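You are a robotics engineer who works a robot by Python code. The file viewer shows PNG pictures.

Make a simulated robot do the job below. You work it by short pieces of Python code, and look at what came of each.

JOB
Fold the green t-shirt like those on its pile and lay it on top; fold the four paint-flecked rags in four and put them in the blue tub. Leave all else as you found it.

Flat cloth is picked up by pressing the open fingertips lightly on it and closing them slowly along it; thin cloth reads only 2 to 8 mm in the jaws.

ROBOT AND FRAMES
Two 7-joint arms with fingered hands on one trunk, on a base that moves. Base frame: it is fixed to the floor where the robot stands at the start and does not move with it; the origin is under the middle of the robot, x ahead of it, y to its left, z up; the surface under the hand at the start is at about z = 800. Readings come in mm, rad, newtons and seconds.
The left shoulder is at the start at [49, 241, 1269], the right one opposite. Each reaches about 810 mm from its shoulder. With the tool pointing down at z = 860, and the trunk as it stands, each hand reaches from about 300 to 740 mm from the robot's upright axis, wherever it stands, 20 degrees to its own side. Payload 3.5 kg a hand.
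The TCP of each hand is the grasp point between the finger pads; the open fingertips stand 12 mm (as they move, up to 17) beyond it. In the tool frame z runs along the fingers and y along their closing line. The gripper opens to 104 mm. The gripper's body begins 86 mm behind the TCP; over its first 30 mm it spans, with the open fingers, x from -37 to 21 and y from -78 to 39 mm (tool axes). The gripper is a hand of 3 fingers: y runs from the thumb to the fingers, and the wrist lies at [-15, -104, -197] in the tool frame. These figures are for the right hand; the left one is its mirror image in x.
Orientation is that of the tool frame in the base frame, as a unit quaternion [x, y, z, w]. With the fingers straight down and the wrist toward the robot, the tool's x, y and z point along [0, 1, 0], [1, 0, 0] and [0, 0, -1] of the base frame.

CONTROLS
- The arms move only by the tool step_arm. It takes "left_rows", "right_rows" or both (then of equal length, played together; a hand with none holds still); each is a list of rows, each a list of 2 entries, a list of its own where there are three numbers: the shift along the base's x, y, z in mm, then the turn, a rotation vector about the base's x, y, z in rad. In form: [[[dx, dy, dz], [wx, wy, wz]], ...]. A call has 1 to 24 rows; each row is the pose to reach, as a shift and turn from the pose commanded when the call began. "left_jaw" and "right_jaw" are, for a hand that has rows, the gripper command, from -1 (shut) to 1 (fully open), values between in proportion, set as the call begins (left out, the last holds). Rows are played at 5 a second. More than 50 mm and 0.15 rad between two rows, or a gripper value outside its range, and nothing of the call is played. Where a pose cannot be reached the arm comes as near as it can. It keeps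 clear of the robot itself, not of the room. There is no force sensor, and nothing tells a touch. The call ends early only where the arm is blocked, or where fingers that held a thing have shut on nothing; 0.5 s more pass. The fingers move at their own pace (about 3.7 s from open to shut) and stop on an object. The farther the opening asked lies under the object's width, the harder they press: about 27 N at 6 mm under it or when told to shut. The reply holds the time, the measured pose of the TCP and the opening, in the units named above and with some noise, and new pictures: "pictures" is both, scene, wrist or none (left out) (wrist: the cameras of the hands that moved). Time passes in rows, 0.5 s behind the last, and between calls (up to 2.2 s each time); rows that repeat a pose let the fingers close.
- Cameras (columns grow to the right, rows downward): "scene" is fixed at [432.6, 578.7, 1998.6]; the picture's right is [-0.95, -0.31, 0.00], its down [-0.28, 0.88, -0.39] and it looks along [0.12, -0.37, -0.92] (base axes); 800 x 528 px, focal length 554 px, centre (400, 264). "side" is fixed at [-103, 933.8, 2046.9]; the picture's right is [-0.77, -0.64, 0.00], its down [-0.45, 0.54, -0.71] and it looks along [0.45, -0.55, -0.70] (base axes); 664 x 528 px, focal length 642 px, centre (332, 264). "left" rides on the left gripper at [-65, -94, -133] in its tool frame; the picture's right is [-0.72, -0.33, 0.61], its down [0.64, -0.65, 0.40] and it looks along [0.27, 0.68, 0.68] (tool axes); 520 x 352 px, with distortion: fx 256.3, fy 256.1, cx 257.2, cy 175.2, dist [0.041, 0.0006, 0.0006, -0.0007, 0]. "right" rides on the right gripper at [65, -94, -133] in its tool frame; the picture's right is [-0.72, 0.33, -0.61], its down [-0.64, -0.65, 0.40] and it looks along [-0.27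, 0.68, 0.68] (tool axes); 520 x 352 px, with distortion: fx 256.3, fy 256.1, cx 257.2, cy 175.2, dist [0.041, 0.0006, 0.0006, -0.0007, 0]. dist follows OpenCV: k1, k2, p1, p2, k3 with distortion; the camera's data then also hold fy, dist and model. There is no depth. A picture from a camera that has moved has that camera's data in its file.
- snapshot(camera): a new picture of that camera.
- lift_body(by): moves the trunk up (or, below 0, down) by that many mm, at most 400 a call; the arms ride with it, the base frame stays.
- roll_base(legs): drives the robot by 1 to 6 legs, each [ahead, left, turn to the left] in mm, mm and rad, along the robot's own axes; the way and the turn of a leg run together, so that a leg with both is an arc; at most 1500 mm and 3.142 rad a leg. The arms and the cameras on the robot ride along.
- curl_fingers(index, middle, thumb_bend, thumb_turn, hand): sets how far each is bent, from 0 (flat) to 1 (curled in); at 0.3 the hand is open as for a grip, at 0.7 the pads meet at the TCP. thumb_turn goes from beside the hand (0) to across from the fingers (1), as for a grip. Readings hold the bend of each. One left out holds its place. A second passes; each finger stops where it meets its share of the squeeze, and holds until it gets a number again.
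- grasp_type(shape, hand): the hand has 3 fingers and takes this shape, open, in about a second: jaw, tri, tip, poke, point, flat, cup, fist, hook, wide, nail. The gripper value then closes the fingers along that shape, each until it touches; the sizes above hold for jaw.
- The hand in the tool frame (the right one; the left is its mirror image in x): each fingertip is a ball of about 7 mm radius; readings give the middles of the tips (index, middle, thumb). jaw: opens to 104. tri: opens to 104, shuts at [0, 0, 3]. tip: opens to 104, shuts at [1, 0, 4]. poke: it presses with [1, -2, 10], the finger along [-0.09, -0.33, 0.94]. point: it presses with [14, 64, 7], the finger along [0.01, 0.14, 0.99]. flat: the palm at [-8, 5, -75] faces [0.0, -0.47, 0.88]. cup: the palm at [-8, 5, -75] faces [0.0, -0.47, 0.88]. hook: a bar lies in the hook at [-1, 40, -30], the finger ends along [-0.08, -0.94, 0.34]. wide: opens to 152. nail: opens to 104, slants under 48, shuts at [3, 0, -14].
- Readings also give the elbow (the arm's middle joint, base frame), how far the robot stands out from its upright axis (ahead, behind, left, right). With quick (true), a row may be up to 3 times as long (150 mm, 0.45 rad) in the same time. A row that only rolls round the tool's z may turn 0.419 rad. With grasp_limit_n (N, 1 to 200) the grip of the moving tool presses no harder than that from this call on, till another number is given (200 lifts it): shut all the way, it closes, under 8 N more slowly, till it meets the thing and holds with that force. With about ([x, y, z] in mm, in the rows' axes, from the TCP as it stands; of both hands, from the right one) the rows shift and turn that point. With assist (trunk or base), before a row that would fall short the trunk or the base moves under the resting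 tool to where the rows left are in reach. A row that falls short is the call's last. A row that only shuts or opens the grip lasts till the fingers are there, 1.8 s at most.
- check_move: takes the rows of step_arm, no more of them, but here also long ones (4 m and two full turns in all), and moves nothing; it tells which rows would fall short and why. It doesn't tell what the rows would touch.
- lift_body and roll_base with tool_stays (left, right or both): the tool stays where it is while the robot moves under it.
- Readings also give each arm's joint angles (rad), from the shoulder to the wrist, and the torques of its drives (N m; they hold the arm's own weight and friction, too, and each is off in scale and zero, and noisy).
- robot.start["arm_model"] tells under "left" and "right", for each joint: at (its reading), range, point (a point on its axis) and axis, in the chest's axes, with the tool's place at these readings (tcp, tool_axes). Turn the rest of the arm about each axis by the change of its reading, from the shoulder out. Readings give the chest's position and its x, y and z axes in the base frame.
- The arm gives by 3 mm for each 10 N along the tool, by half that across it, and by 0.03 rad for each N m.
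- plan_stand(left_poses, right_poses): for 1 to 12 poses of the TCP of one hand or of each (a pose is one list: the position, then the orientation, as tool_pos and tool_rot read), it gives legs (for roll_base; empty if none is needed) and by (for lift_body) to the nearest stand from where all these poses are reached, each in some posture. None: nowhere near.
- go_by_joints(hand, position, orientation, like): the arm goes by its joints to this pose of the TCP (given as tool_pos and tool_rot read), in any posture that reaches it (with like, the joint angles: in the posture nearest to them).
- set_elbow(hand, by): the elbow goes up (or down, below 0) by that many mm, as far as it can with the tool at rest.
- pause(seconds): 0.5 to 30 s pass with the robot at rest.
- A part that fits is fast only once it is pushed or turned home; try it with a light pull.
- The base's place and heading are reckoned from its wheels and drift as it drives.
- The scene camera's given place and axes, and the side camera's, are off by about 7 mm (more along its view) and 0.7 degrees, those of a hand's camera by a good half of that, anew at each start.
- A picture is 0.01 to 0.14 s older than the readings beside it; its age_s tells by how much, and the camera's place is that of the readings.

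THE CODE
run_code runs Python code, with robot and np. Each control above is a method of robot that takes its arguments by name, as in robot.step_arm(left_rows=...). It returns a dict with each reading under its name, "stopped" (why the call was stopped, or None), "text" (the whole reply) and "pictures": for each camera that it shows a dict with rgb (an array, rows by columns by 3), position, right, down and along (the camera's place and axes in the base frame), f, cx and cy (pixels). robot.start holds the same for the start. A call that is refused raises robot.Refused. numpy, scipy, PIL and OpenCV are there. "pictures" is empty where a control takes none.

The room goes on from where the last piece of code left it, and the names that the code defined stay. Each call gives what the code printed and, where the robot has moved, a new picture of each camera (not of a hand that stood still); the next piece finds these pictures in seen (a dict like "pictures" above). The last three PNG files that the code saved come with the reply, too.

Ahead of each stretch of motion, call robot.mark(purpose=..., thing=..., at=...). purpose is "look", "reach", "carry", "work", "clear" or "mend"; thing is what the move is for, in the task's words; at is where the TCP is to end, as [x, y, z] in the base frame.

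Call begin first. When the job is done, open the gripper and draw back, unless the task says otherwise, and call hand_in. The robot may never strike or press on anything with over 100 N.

Request:
begin()

```text
The code runs in /workdir/runs/start0.
time: 0.0
left_tool_pos: [318.9, 349.1, 1392.9]
left_tool_rot: [0.707, 0.707, -0.001, -0.001]
left_opening: 103.6
left_shape: jaw
left_bend: [0.3, 0.3, 0.3, 0.97]
left_fingertips: [[-6.8, 58.7, 3.6], [10.3, 58.9, 4.2], [0.9, -58.8, 2.1]]
left_joint angles: [0.428, 2.131, 0.494, 1.911, 2.121, -1.518, 0.55]
left_joint torques: [2.22, 6.98, 4.13, -3.67, -0.28, 0.54, -0.01]
left_elbow: [15.0, 489.0, 1440.0]
right_tool_pos: [407.7, 39.6, 1407.3]
right_tool_rot: [0.707, 0.707, 0.0, 0.0]
right_opening: 103.6
right_shape: jaw
right_bend: [0.3, 0.3, 0.3, 0.97]
right_fingertips: [[5.6, 58.5, 2.6], [-10.8, 58.4, 4.0], [-0.4, -58.0, 2.1]]
right_joint angles: [2.525, 0.056, -1.499, 1.297, -1.374, 1.712, -1.88]
right_joint torques: [7.77, 3.61, 3.74, -2.44, -0.58, -0.28, 0.05]
right_elbow: [242.0, -229.0, 1503.0]
trunk travel left (down, up): [-365.0, 389.0]
robot x, y, heading: [1.3, -0.6, -0.001]
stands out: [480.0, 240.0, 570.0, 300.0]
chest position: [29.3, 0.0, 1270.9]
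chest axes: [[0.9967, 0.0, -0.0813], [0.0, 1.0, 0.0], [0.0813, 0.0, 0.9967]]
at 0 s; pictures: scene, right, left, side
```

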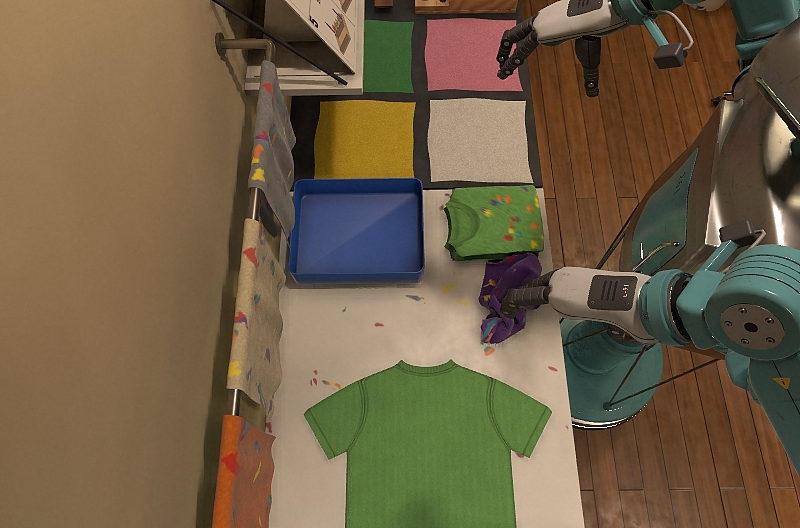

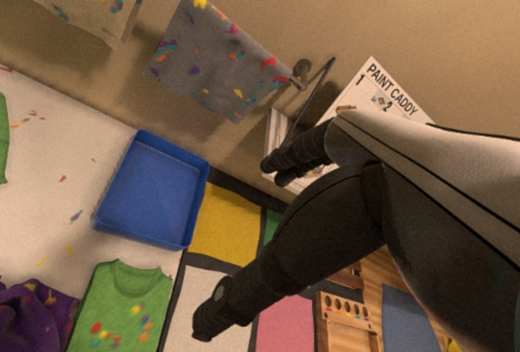

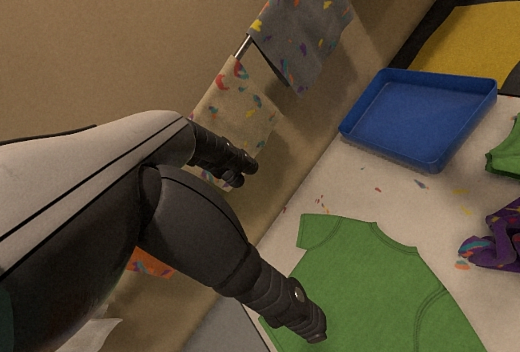

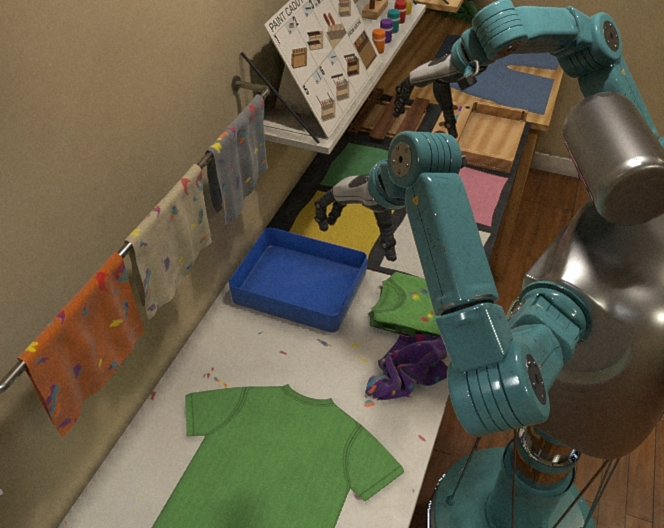

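```python
import numpy as np, cv2
from PIL import Image
print(robot.start.keys())
P=robot.start['pictures']
for k,v in P.items():
    print(k,{a:(b if a!='rgb' else b.shape) for a,b in v.items()})
print(robot.start['arm_model'])
def up(img,name,s=2,box=None):
    if box: img=img[box[1]:box[3],box[0]:box[2]]
    Image.fromarray(img).resize((int(img.shape[1]*s),int(img.shape[0]*s)),Image.LANCZOS).save(name)
up(P['scene']['rgb'],'a.png',2)
up(P['side']['rgb'],'b.png',2)
up(P['scene']['rgb'],'c.png',6,(420,170,580,360))
```

```text
dict_keys(['stopped', 'text', 'time', 'left_tool_pos', 'left_tool_rot', 'left_opening', 'left_shape', 'left_bend', 'left_fingertips', 'left_joint angles', 'left_joint torques', 'left_elbow', 'right_tool_pos', 'right_tool_rot', 'right_opening', 'right_shape', 'right_bend', 'right_fingertips', 'right_joint angles', 'right_joint torques', 'right_elbow', 'trunk travel left (down, up)', 'robot x, y, heading', 'stands out', 'chest position', 'chest axes', 'pictures', 'arm_model'])
scene {'position': array([ 432.6,  578.7, 1998.6]), 'right': array([-0.9518, -0.3066,  0.    ]), 'down': array([-0.2826,  0.8771, -0.3883]), 'along': array([ 0.1191, -0.3696, -0.9215]), 'f': 553.7, 'cx': 400.0, 'cy': 264.0, 'age_s': 0.13, 'rgb': (528, 800, 3)}
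right {'position': array([ 313.5,  104.9, 1540.1]), 'right': array([ 0.3256, -0.7197,  0.6132]), 'down': array([-0.6519, -0.6407, -0.4057]), 'along': array([ 0.6848, -0.2676, -0.6777]), 'f': 256.3, 'cx': 257.2, 'cy': 175.2, 'fy': 256.1, 'dist': array([ 0.041 ,  0.0006,  0.0006, -0.0007,  0.    ]), 'model': 'radial', 'age_s': 0.107, 'rgb': (352, 520, 3)}
left {'position': array([ 224.7,  283.8, 1526.2]), 'right': array([-0.3263, -0.7188, -0.6139]), 'down': array([-0.6533,  0.6408, -0.4032]), 'along': array([ 0.6833,  0.2695, -0.6786]), 'f': 256.3, 'cx': 257.2, 'cy': 175.2, 'fy': 256.1, 'dist': array([ 0.041 ,  0.0006,  0.0006, -0.0007,  0.    ]), 'model': 'radial', 'age_s': 0.125, 'rgb': (352, 520, 3)}
side {'position': array([-103. ,  933.8, 2046.9]), 'right': array([-0.7694, -0.6387,  0.    ]), 'down': array([-0.4488,  0.5407, -0.7115]), 'along': array([ 0.4545, -0.5475, -0.7027]), 'f': 641.5, 'cx': 332.0, 'cy': 264.0, 'age_s': 0.118, 'rgb': (528, 664, 3)}
{'left': {'at': [0.42761, 2.13122, 0.49375, 1.91148, 2.12005, -1.51931, 0.54908], 'range': [[-1.15192, 2.96706], [-0.40143, 2.56563], [-2.56563, 2.56563], [0.03491, 2.51327], [-2.86234, 2.86234], [-2.00713, 2.00713], [-3.00197, 3.00197]], 'point': [[20.0, 173.5, 0.0], [20.0, 240.5, 0.0], [0.1, 317.2, 43.8], [-28.2, 488.7, 166.9], [31.8, 462.9, 233.9], [159.0, 364.4, 333.7], [195.4, 364.3, 292.5]], 'axis': [[0.0, -1.0, 0.0], [0.91, 0.0, 0.4146], [0.2204, -0.847, -0.4838], [0.7405, 0.4681, -0.4822], [-0.672, 0.5204, -0.5268], [-0.3902, -0.8535, -0.3454], [-0.6631, 0.0003, 0.7485]], 'slides': [False, False, False, False, False, False, False], 'tcp': [278.7, 349.1, 145.3], 'tool_axes': [[-0.0005, 1.0, -0.0009], [0.9969, 0.0006, 0.0792], [0.0792, -0.0009, -0.9969]]}, 'right': {'at': [2.52532, 0.0562, -1.49889, 1.29678, -1.3734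, 1.71182, -1.87972], 'range': [[-1.15192, 2.96706], [-0.40143, 2.56563], [-2.56563, 2.56563], [0.03491, 2.51327], [-2.86234, 2.86234], [-2.00713, 2.00713], [-3.00197, 3.00197]], 'point': [[20.0, -173.5, 0.0], [20.0, -240.5, 0.0], [72.2, -245.6, 73.7], [193.3, -228.9, 248.2], [221.1, -154.1, 297.2], [245.9, 24.5, 354.8], [282.4, 24.5, 313.8]], 'axis': [[0.0, -1.0, 0.0], [0.816, 0.0, -0.578], [0.5771, -0.0562, 0.8148], [-0.8163, -0.0717, 0.5732], [0.1309, 0.9435, 0.3044], [-0.7119, 0.3031, -0.6335], [0.6648, -0.0002, -0.7471]], 'slides': [False, False, False, False, False, False, False], 'tcp': [366.0, 39.6, 166.7], 'tool_axes': [[-0.0006, 1.0, -0.0008], [0.9967, 0.0007, 0.0813], [0.0813, -0.0007, -0.9967]]}}
at 0 s; pictures: a.png, b.png, c.png
```

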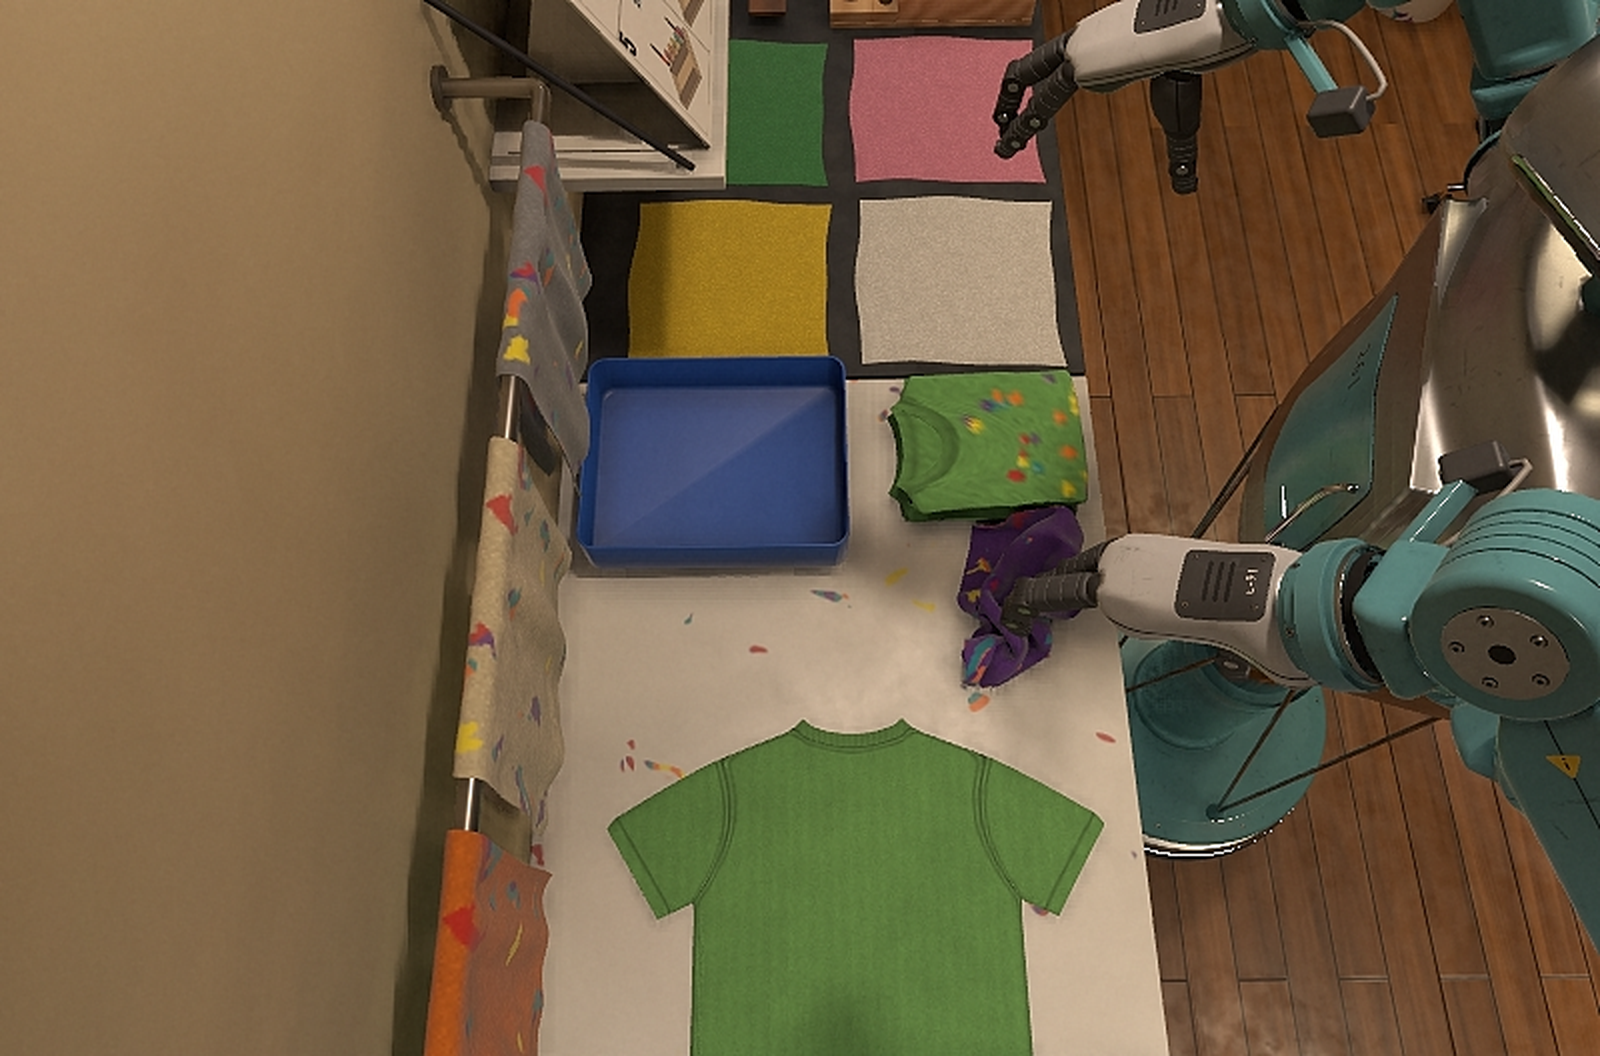

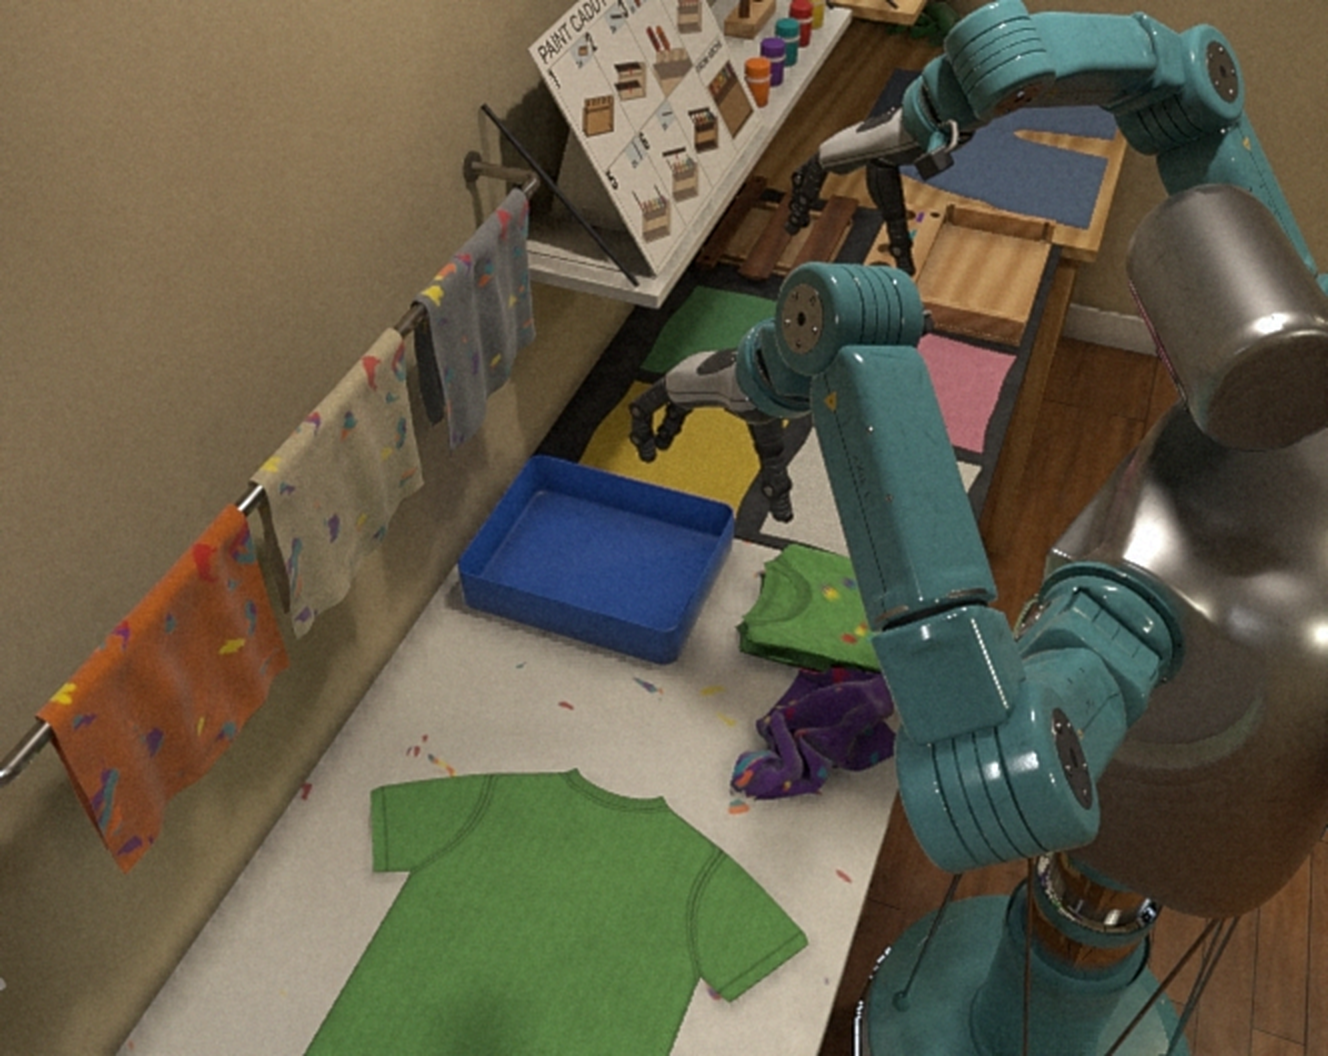

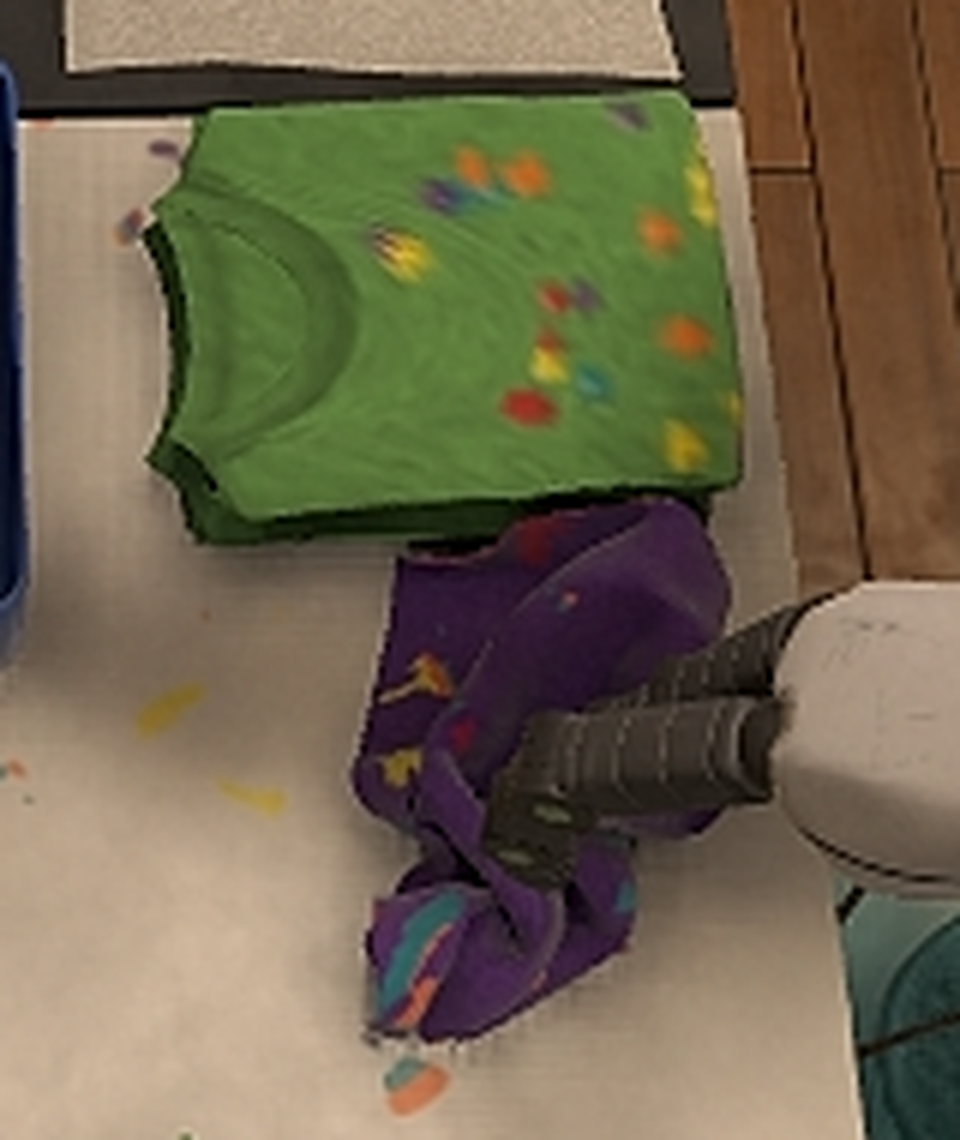

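```python
def ray(c,u,v):
    if 'dist' in c and c.get('dist') is not None:
        K=np.array([[c['f'],0,c['cx']],[0,c.get('fy',c['f']),c['cy']],[0,0,1]])
        x,y=cv2.undistortPoints(np.array([[[u,v]]],float),K,np.array(c['dist']))[0,0]
    else:
        x=(u-c['cx'])/c['f']; y=(v-c['cy'])/c['f']
    d=np.array(c['along'])+x*np.array(c['right'])+y*np.array(c['down'])
    return np.array(c['position'],float),d/np.linalg.norm(d)
def onz(c,u,v,z=800):
    o,d=ray(c,u,v); return o+d*(z-o[2])/d[2]
def proj(c,p):
    p=np.asarray(p,float)-np.array(c['position'])
    Z=p@np.array(c['along']); x=p@np.array(c['right'])/Z; y=p@np.array(c['down'])/Z
    if 'dist' in c and c.get('dist') is not None:
        k1,k2,p1,p2,k3=c['dist']; r2=x*x+y*y
        f=1+k1*r2+k2*r2*r2+k3*r2**3
        x,y=x*f+2*p1*x*y+p2*(r2+2*x*x), y*f+p1*(r2+2*y*y)+2*p2*x*y
    u=c['cx']+c['f']*x; v=c['cy']+c.get('fy',c['f'])*y
    u=np.where(Z>1,u,-1e4)
    return np.stack([u,v],-1)
def tri(*obs):
    A=np.zeros((3,3));b=np.zeros(3);L=[]
    for c,u,v in obs:
        o,d=ray(c,u,v);M=np.eye(3)-np.outer(d,d);A+=M;b+=M@o;L.append((o,M))
    p=np.linalg.solve(A,b)
    return p.round(1),[round(float(np.linalg.norm(M@(p-o))),1) for o,M in L]
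S=P['scene'];D=P['side'];L_=P['left'];R_=P['right']
pairs={'sleeveA_top':((609/2,827/2),(372/2,791/2)),'sleeveA_bot':((660/2,918/2),(375/2,871/2)),'armpitA':((693/2,903/2),(410/2,872/2)),
'neckA':((803/2,719/2),(575/2,768/2)),'neckB':((903/2,719/2),(662/2,797/2)),'sleeveB_top':((1104/2,822/2),(807/2,941/2)),'sleeveB_bot':((1058/2,915/2),(731/2,1001/2)),'armpitB':((1023/2,902/2),(701/2,977/2)),
'fleck':((758/2,650/2),(566/2,705/2)),'fleck2':((1105/2,737/2),(843/2,876/2)),
'rail_orange_end':((462/2,830/2),(240/2,511/2)),'rail_cream_l':((472/2,778/2),(256/2,485/2)),'rail_cream_r':((508/2,438/2),(399/2,330/2)),'rail_grey_l':((511/2,376/2),(420/2,302/2)),'rail_grey_r':((539/2,122/2),(521/2,190/2)),
'pile_red':((1016/2,476/2),(848/2,638/2)),'pile_yel':((974/2,425/2),(831/2,594/2)),
'tubc1':((594/2,362/2),(535/2,458/2)),'tubc2':((842/2,360/2),(731/2,509/2)),'tubc3':((845/2,542/2),(675/2,630/2)),'tubc4':((582/2,542/2),(461/2,568/2))}
for k,(a,b) in pairs.items():
    print(k,tri((S,*a),(D,*b)),onz(S,*a).round(),onz(D,*b).round())
```

```text
sleeveA_top (array([680.8, 495.5, 799.4]), [12.0, 12.0]) [674. 485. 800.] [687. 506. 800.]
sleeveA_bot (array([596.5, 563.9, 805.5]), [11.7, 11.7]) [591. 554. 800.] [606. 572. 800.]
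armpitA (array([569.7, 539.3, 800.4]), [11.1, 11.1]) [564. 530. 800.] [576. 549. 800.]
neckA (array([520.5, 325.7, 807. ]), [12.6, 12.6]) [515. 313. 800.] [529. 334. 800.]
neckB (array([416.9, 293.1, 810.3]), [12.5, 12.5]) [411. 279. 800.] [426. 300. 800.]
sleeveB_top (array([188.4, 334.5, 815.6]), [12.2, 12.2]) [178. 320. 800.] [197. 339. 800.]
sleeveB_bot (array([211.5, 436. , 810.4]), [9.7, 9.7]) [204. 426. 800.] [219. 441. 800.]
armpitB (array([249.1, 435.7, 813.2]), [10.6, 10.6]) [241. 425. 800.] [258. 440. 800.]
fleck (array([591.6, 265.8, 805.9]), [11.6, 11.6]) [587. 254. 800.] [600. 273. 800.]
fleck2 (array([204.1, 244.5, 808.6]), [11.9, 11.9]) [196. 231. 800.] [211. 252. 800.]
rail_orange_end (array([ 662.4,  558.9, 1300.2]), [6.4, 6.4]) [821. 536. 800.] [1182.  316.  800.]
rail_cream_l (array([ 669.1,  531.3, 1307.2]), [9.6, 9.6]) [833. 483. 800.] [1209.  268.  800.]
rail_cream_r (array([ 739.3,  308.3, 1312.7]), [8.0, 8.0]) [962.  94. 800.] [1333. -116.  800.]
rail_grey_l (array([ 756.6,  263.8, 1314.4]), [8.8, 8.8]) [993.  13. 800.] [1365. -192.  800.]
rail_grey_r (array([ 822.9,   52. , 1322.5]), [9.5, 9.5]) [1120. -373.  800.] [1491. -564.  800.]
pile_red (array([370.8,  -4.7, 855.3]), [12.1, 12.1]) [362. -46. 800.] [396. -34. 800.]
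pile_yel (array([432.4, -59.2, 845.8]), [11.9, 11.9]) [427. -97. 800.] [456. -83. 800.]
tubc1 (array([880.9,  10. , 868.3]), [13.1, 13.1]) [903. -38. 800.] [942. -29. 800.]
tubc2 (array([600.3, -69.8, 886.2]), [14.1, 14.1]) [ 608. -136.  800.] [ 655. -127.  800.]
tubc3 (array([530. , 137.6, 875.4]), [9.2, 9.2]) [532.  99. 800.] [574.  96. 800.]
tubc4 (array([808.2, 223.9, 866. ]), [11.0, 11.0]) [824. 193. 800.] [864. 195. 800.]
at 0 s; pictures: none, as the robot has not moved
```

```python
up(L_['rgb'],'a.png',3)
up(R_['rgb'],'b.png',3)
for h in ['left','right']:
    from scipy.spatial.transform import Rotation as Rot
    Rm=Rot.from_quat(robot.start[h+'_tool_rot']).as_matrix()
    tips=np.array(robot.start[h+'_tool_pos'])+np.array(robot.start[h+'_fingertips'])@Rm.T
    print(h,tips.round(1),proj(S,tips).round(1),proj(D,tips).round(1),proj(P[h],tips).round(1),sep='\n')
```

```text
left
[[ 377.6  342.3 1389.1]
 [ 377.8  359.4 1388.5]
 [ 260.1  350.  1391. ]]
[[507.6 302.7]
 [503.8 316.2]
 [607.9 338.6]]
[[337.1 220.9]
 [330.  226.7]
 [395.4 255.9]]
[[247.8 166.6]
 [234.  179.8]
 [303.5 318.6]]
right
[[ 466.2   45.2 1404.7]
 [ 466.1   28.8 1403.3]
 [ 349.7   39.2 1405.2]]
[[497.3  81.4]
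 [500.2  73.1]
 [583.7  99.1]]
[[401.5 114.4]
 [406.5 111.5]
 [456.8 135.1]]
[[268.9 167.5]
 [281.4 180.8]
 [211.2 317.4]]
at 0 s; pictures: a.png, b.png
```

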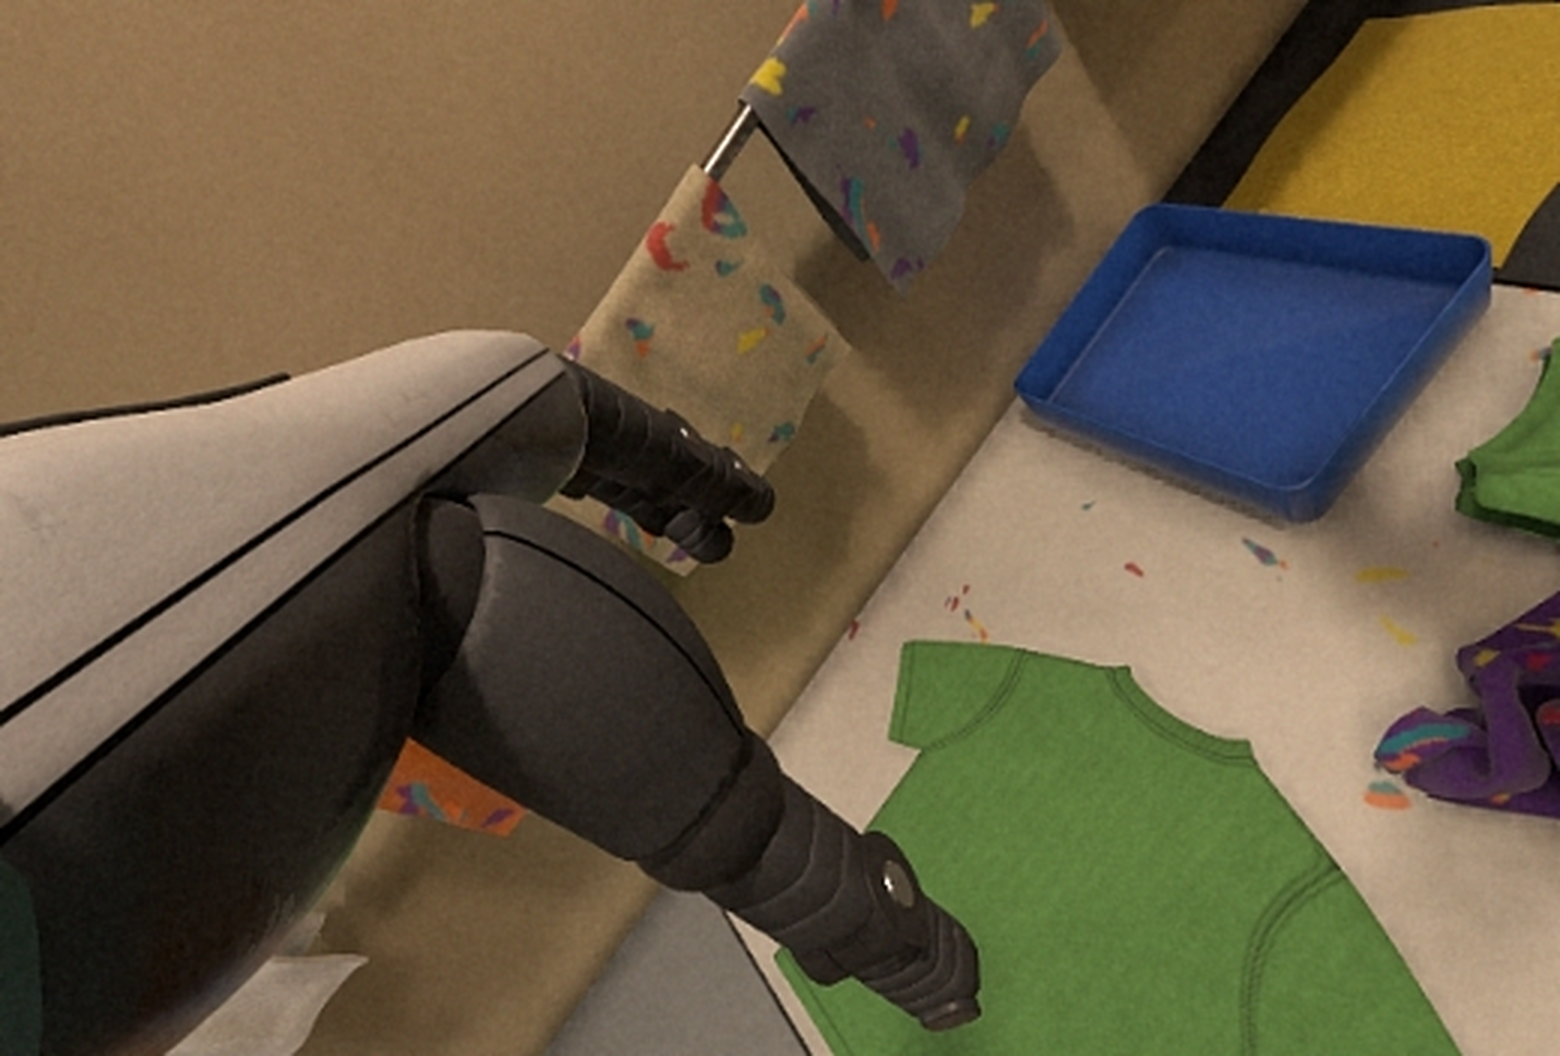

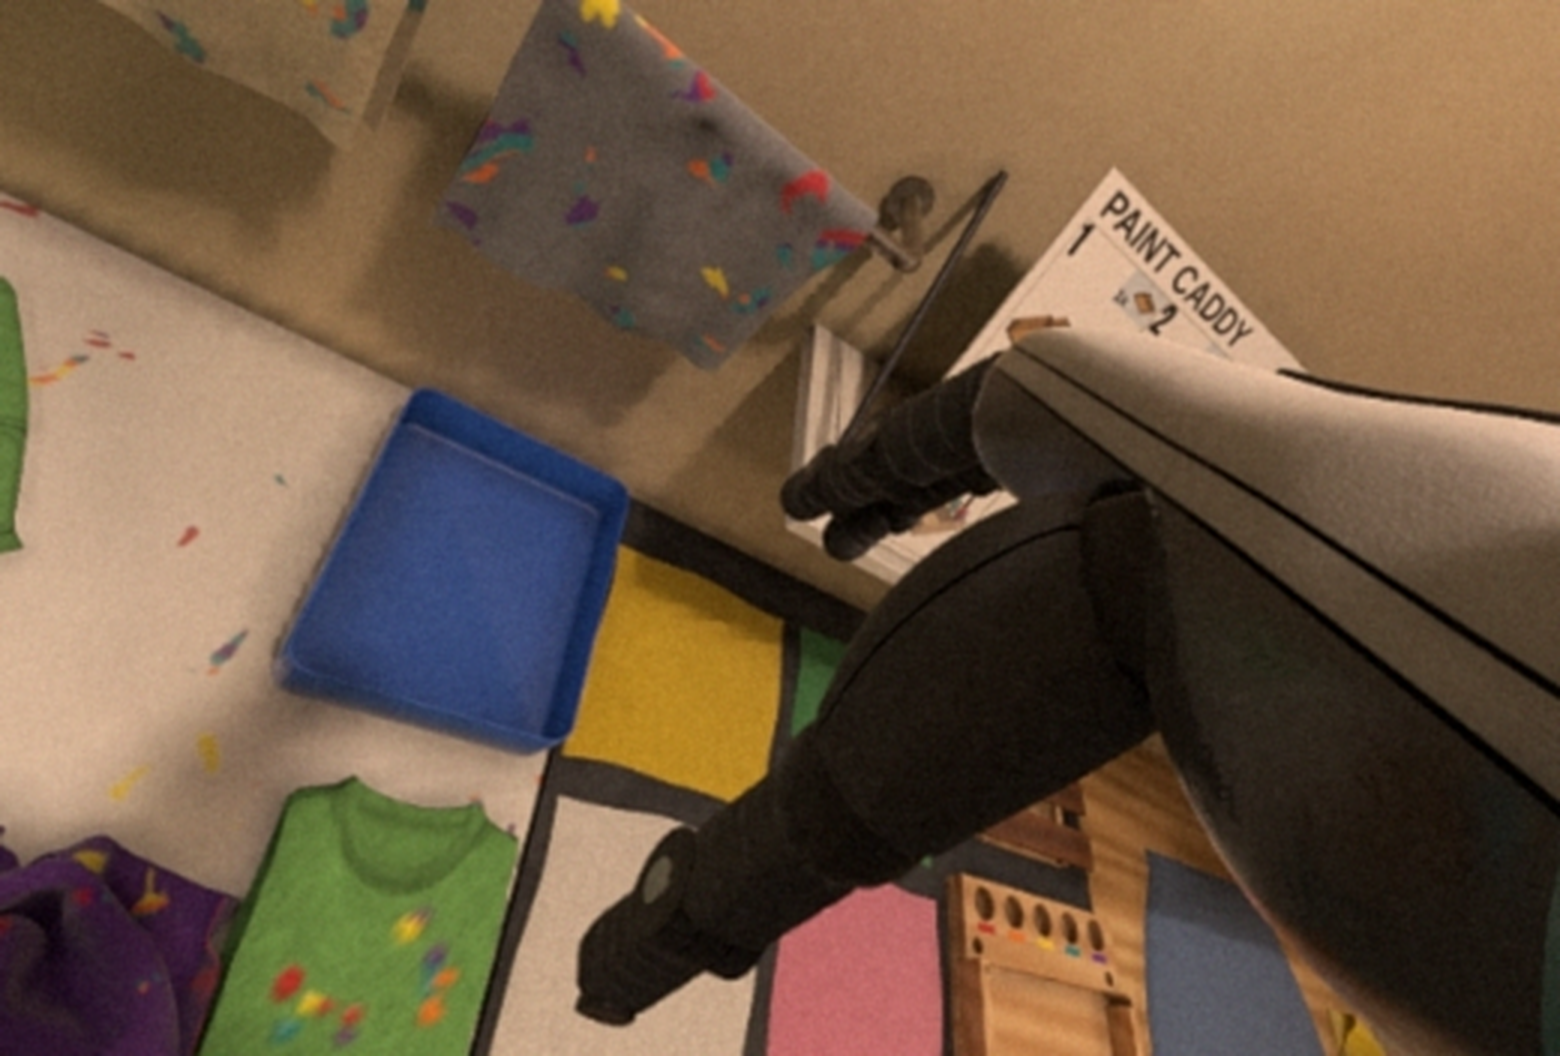

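```python
def crop(c,box,s,pts=None,grid=10):
    img=c['rgb'] if isinstance(c,dict) else c
    im=img[box[1]:box[3],box[0]:box[2]]
    im=np.array(Image.fromarray(im).resize((int(im.shape[1]*s),int(im.shape[0]*s)),Image.BICUBIC))
    if grid:
        for u in range((box[0]//grid+1)*grid,box[2],grid):
            x=int((u-box[0])*s); cv2.line(im,(x,0),(x,6),(255,255,255),1)
            if (u//grid)%2==0: cv2.putText(im,str(u),(x-14,20),0,0.45,(255,255,255),1,cv2.LINE_AA)
        for v in range((box[1]//grid+1)*grid,box[3],grid):
            y=int((v-box[1])*s); cv2.line(im,(0,y),(6,y),(255,255,255),1)
            if (v//grid)%2==0: cv2.putText(im,str(v),(8,y+5),0,0.45,(255,255,255),1,cv2.LINE_AA)
    if pts is not None:
        for u,v in pts: cv2.circle(im,(int((u-box[0])*s),int((v-box[1])*s)),3,(255,0,0),-1)
    return im
def save(im,n): Image.fromarray(im).save(n)
def tipsof(r,h):
    Rm=Rot.from_quat(r[h+'_tool_rot']).as_matrix()
    return np.array(r[h+'_tool_pos'])+np.array(r[h+'_fingertips'])@Rm.T
T=np.vstack([tipsof(robot.start,'left'),tipsof(robot.start,'right')])
g=lambda im:(255*(im/255.)**0.6).astype(np.uint8)
save(np.vstack([g(crop(S,(480,30,620,110),8,proj(S,T))),g(crop(S,(480,270,620,350),8,proj(S,T)))]),'a.png')
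save(np.vstack([g(crop(D,(370,80,480,150),9,proj(D,T))),g(crop(D,(300,195,410,270),9,proj(D,T)))]),'b.png')
```

```text
at 0 s; pictures: a.png, b.png
```

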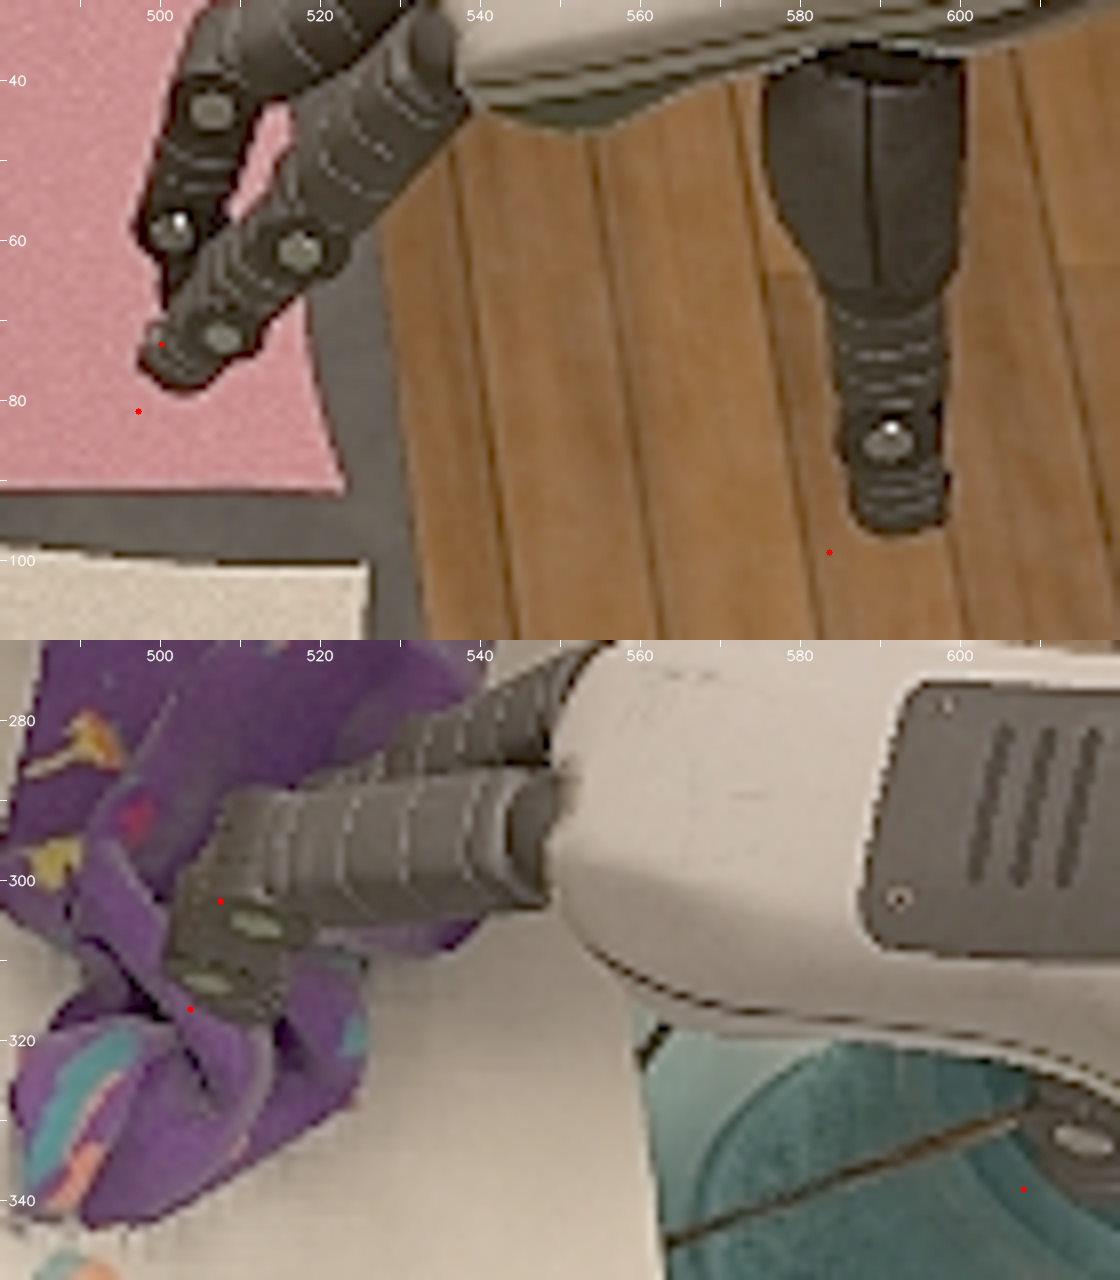

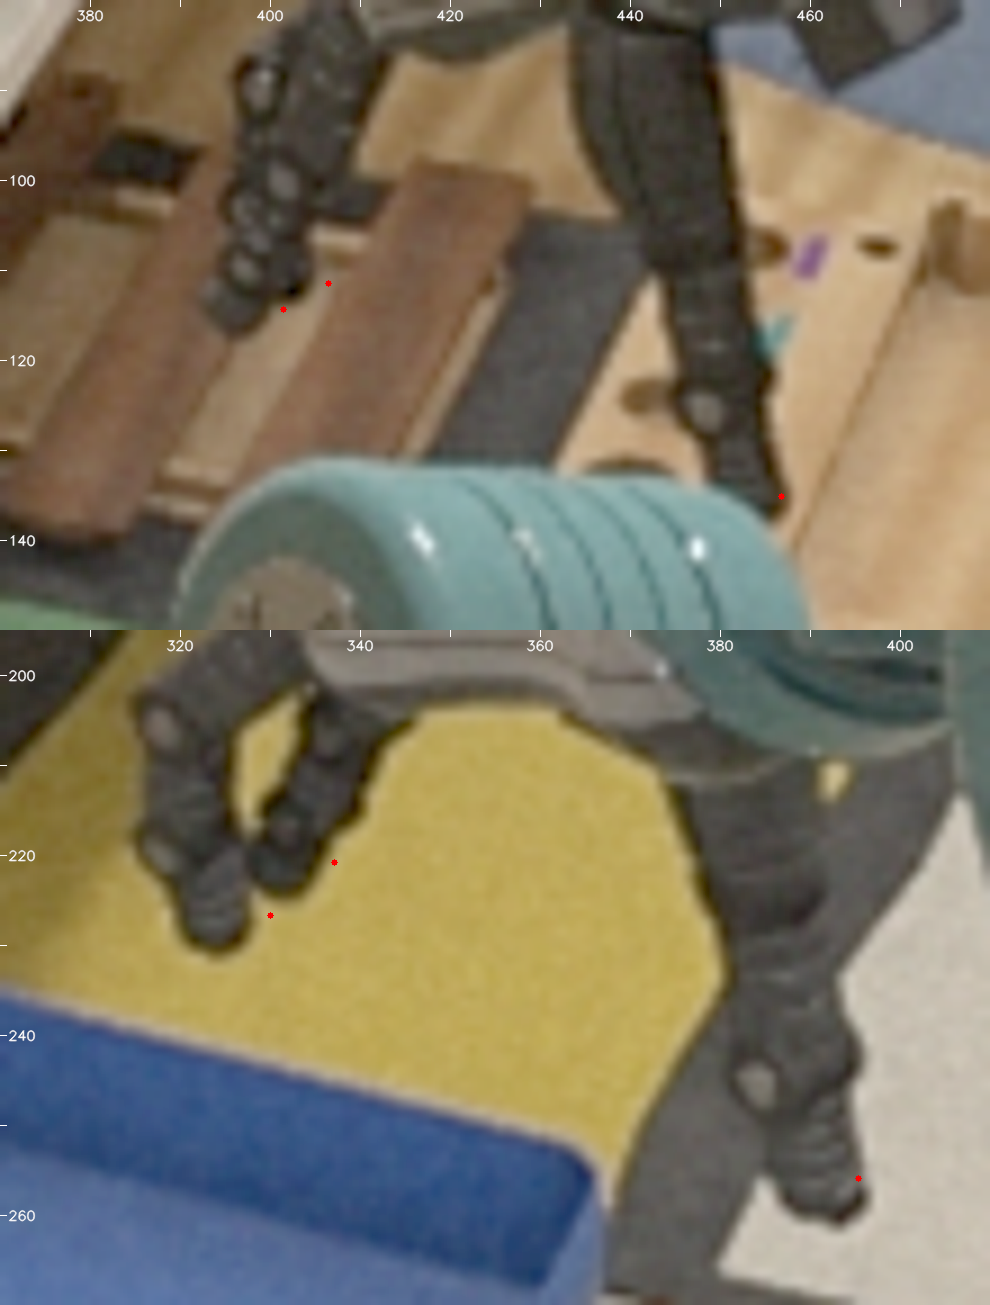

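```python
from scipy.optimize import least_squares
def adj(c,x):
    # x: 3 shift, 3 rotvec in camera axes
    B=np.array([c['right'],c['down'],c['along']],float).T
    Bn=B@Rot.from_rotvec(x[3:]).as_matrix()
    d=dict(c); d['position']=np.array(c['position'])+B@x[:3]; d['right'],d['down'],d['along']=Bn.T
    return d
raw={'S':S,'D':D,'L':L_,'R':R_}
sc={'S':2,'D':2,'L':3,'R':3}
obs={
'slAt':dict(S=(609,827),D=(372,791),L=(903,642),t=1),
'slAb':dict(S=(660,918),D=(375,871),L=(890,738),t=1),
'apA':dict(S=(693,903),D=(410,872),L=(921,750),t=1),
'nA':dict(S=(803,719),D=(575,768),L=(1129,666),R=(22,546),t=1),
'nB':dict(S=(903,719),D=(662,797),L=(1250,742),t=1),
'slBt':dict(S=(1104,822),D=(807,941),t=1),'slBb':dict(S=(1058,915),D=(731,1001),t=1),'apB':dict(S=(1023,902),D=(701,977),t=1),
'f1':dict(S=(758,650),D=(566,705),L=(1134,570),R=(188,536),t=0),
'f2':dict(S=(689,619),D=(521,665),L=(1088,506),R=(280,480),t=0),
'f3':dict(S=(828,596),D=(647,686),L=(1260,552),R=(227,651),t=0),
'f4':dict(S=(896,576),D=(712,690),L=(1380,575),R=(208,751),t=0),
'f5':dict(S=(1105,737),D=(843,876),t=0),
'f6':dict(S=(979,703),D=(739,808),L=(1388,797),t=0),
'pr':dict(S=(1016,476),D=(848,638),R=(288,981)),
'py':dict(S=(974,425),D=(831,594),R=(408,928)),
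'gy':dict(S=(516,349),D=(430,296),L=(768,77),R=(600,10)),
'gr':dict(S=(536,177),R=(808,186)),
'cr':dict(S=(500,510),D=(370,370),L=(663,246)),
'yc':dict(S=(861,200),R=(757,818)) if 0 else dict(S=(831,205),R=(757,815)) if 0 else dict(S=(640,203),L=(1366,19),R=(783,622)),
'wc':dict(S=(864,364),R=(558,794)),
}
known=[('S',T[3],(502.5,74)),('S',T[5],(592,91.5)),('S',T[1],(510,311)),('D',T[3],(396.3,113.3)),('D',T[4],(401.3,110)),('D',T[0],(331.5,221)),('D',T[1],(323.8,227)),('D',T[2],(391.5,256))]
names=list(obs)
p0=[tri(*[(raw[k],v[0]/sc[k],v[1]/sc[k]) for k,v in obs[n].items() if k!='t'])[0] for n in names]
def res(x,show=False):
    C={k:adj(raw[k],x[6*i:6*i+6]) for i,k in enumerate(raw)}
    r=[]
    for i,k in enumerate(raw):
        f=1 if k in 'SD' else .55
        r+=list(x[6*i:6*i+3]/(np.array([4,4,7])*f))+list(x[6*i+3:6*i+6]/(0.008*f))
    zt=x[24]; r.append((zt-800)/10)
    for j,n in enumerate(names):
        p=x[25+3*j:28+3*j]
        for k,v in obs[n].items():
            if k=='t': r.append((p[2]-zt-3*v)/1.)
            else:
                e=proj(C[k],p)-np.array(v)/sc[k]; r+=list(e/0.6)
                if show and np.abs(e).max()>1: print(n,k,e.round(1))
    for k,p,v in known:
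        e=proj(C[k],p)-np.array(v); r+=list(e/1.2)
        if show: print(k,e.round(1))
    return np.array(r)
x0=np.concatenate([np.zeros(24),[800],np.ravel(p0)])
sol=least_squares(res,x0,loss='soft_l1',x_scale='jac');res(sol.x,True)
CAL={k:sol.x[6*i:6*i+6] for i,k in enumerate(['scene','side','left','right'])}
print(CAL,sol.x[24])
for j,n in enumerate(names): print(n,sol.x[25+3*j:28+3*j].round(1))
```

```text
S [ 0.5 -0.5]
S [-1.3 -0.5]
S [ 0.3 -0.1]
D [-0.1  0.6]
D [-0.   0.9]
D [ 0.3 -0.1]
D [ 0.8 -0.2]
D [-1.1 -0.1]
{'scene': array([-2.06806198e+00,  2.42875694e+00,  7.12202819e+00, -6.33822093e-03,
       -5.91793426e-03,  2.23486830e-03]), 'side': array([ 2.42868309e+00, -2.72423351e-01,  4.93105391e+00,  1.32356622e-04,
        5.74324624e-03,  3.60929437e-03]), 'left': array([-1.01601452e+00, -4.46126545e-01,  2.30675177e+00,  1.92860454e-04,
       -4.86972166e-03,  9.09625384e-04]), 'right': array([ 2.09627074e+00,  1.93775720e+00, -2.72887618e-01, -2.89566807e-03,
        1.05022121e-03, -6.19042696e-03])} 800.142081418935
slAt [679.6 496.5 803.2]
slAb [598.2 563.7 803.3]
apA [569.6 539.9 802.9]
nA [520.9 326.1 803. ]
nB [417.7 292.6 803. ]
slBt [189.7 333.4 803.3]
slBb [213.2 436.5 803.2]
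apB [250.9 435.6 803.4]
f1 [592.5 265.7 800.1]
f2 [677.8 255.6 800.3]
f3 [536.5 180.8 800. ]
f4 [470.  135.7 800.3]
f5 [205.  244.6 800. ]
f6 [343.7 248.5 800.1]
pr [371.8  -9.2 840.1]
py [432.4 -61.6 833.7]
gy [ 765.8  237.6 1301.4]
gr [ 812.2   90.6 1301.5]
cr [ 726.1  356.7 1297.1]
yc [ 941.4 -272.1  793.8]
wc [ 584.5 -117.   809. ]
at 0 s; pictures: none, as the robot has not moved
```

```python
def cal(pics): return {k:adj(v,CAL[k]) for k,v in pics.items()}
C0=cal(P)
TH=np.arctan2(0.3066,0.9518)
EU=np.array([np.cos(TH),np.sin(TH),0]);EV=np.array([-np.sin(TH),np.cos(TH),0]);EZ=np.array([0,0,1.])
MT=np.array([EU,EV,EZ]).T
def W(u,v=None,z=None):
    if v is None: return MT@np.asarray(u,float)
    return MT@np.array([u,v,z],float)
def U(p): return np.asarray(p,float)@MT
def ortho(c,z=800,ur=(200,950),vr=(-350,950),s=1.0,grid=50,pts=None,gam=1):
    # picture: up = +u (to wall), left = +v
    us=ur[1]-(np.arange(int((ur[1]-ur[0])*s))+.5)/s; vs=vr[1]-(np.arange(int((vr[1]-vr[0])*s))+.5)/s
    UU,VV=np.meshgrid(us,vs,indexing='ij')
    Pw=UU[...,None]*EU+VV[...,None]*EV+z*EZ
    uv=proj(c,Pw).astype(np.float32)-0.5
    im=cv2.remap(c['rgb'],uv[...,0],uv[...,1],cv2.INTER_CUBIC)
    if gam!=1: im=(255*(im/255.)**gam).astype(np.uint8)
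    if grid:
        ov=im.copy()
        for u in range(int(np.ceil(ur[0]/grid))*grid,ur[1],grid):
            y=int((ur[1]-u)*s); cv2.line(ov,(0,y),(im.shape[1],y),(255,255,255),1)
        for v in range(int(np.ceil(vr[0]/grid))*grid,vr[1],grid):
            x=int((vr[1]-v)*s); cv2.line(ov,(x,0),(x,im.shape[0]),(255,255,255),1)
        im=cv2.addWeighted(im,.8,ov,.2,0)
        for u in range(int(np.ceil(ur[0]/grid))*grid,ur[1],grid):
            cv2.putText(im,str(u),(2,int((ur[1]-u)*s)+4),0,0.42,(255,255,0),1,cv2.LINE_AA)
        for v in range(int(np.ceil(vr[0]/grid))*grid,vr[1],grid):
            cv2.putText(im,str(v),(int((vr[1]-v)*s)-12,12),0,0.42,(255,255,0),1,cv2.LINE_AA)
    if pts is not None:
        for p in pts: cv2.circle(im,(int((vr[1]-p[1])*s),int((ur[1]-p[0])*s)),3,(255,0,0),-1)
    return im
save(ortho(C0['scene'],s=1.2),'a.png')
save(ortho(C0['left'],s=1.2),'b.png')
save(ortho(C0['side'],s=1.2),'c.png')
for j,n in enumerate(names): print(n,U(sol.x[25+3*j:28+3*j]).round(1))
print(np.degrees(TH))
```

```text
slAt [799.1 264.2 803.2]
slAb [742.2 353.2 803.3]
apA [707.7 339.2 802.9]
nA [595.8 150.7 803. ]
nB [487.3 150.4 803. ]
slBt [282.8 259.2 803.3]
slBb [336.8 350.1 803.2]
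apB [372.3 337.7 803.4]
f1 [645.4  71.2 800.1]
f2 [723.5  35.4 800.3]
f3 [566.1   7.6 800. ]
f4 [489.  -14.9 800.3]
f5 [270.2 170.  800. ]
f6 [403.3 131.1 800.1]
pr [ 351.1 -122.8  840.1]
py [ 392.7 -191.2  833.7]
gy [ 801.8   -8.7 1301.4]
gr [ 800.8 -162.8 1301.5]
cr [ 800.5  116.9 1297.1]
yc [ 812.6 -547.6  793.8]
wc [ 520.5 -290.6  809. ]
17.855125181238495
at 0 s; pictures: a.png, b.png, c.png
```

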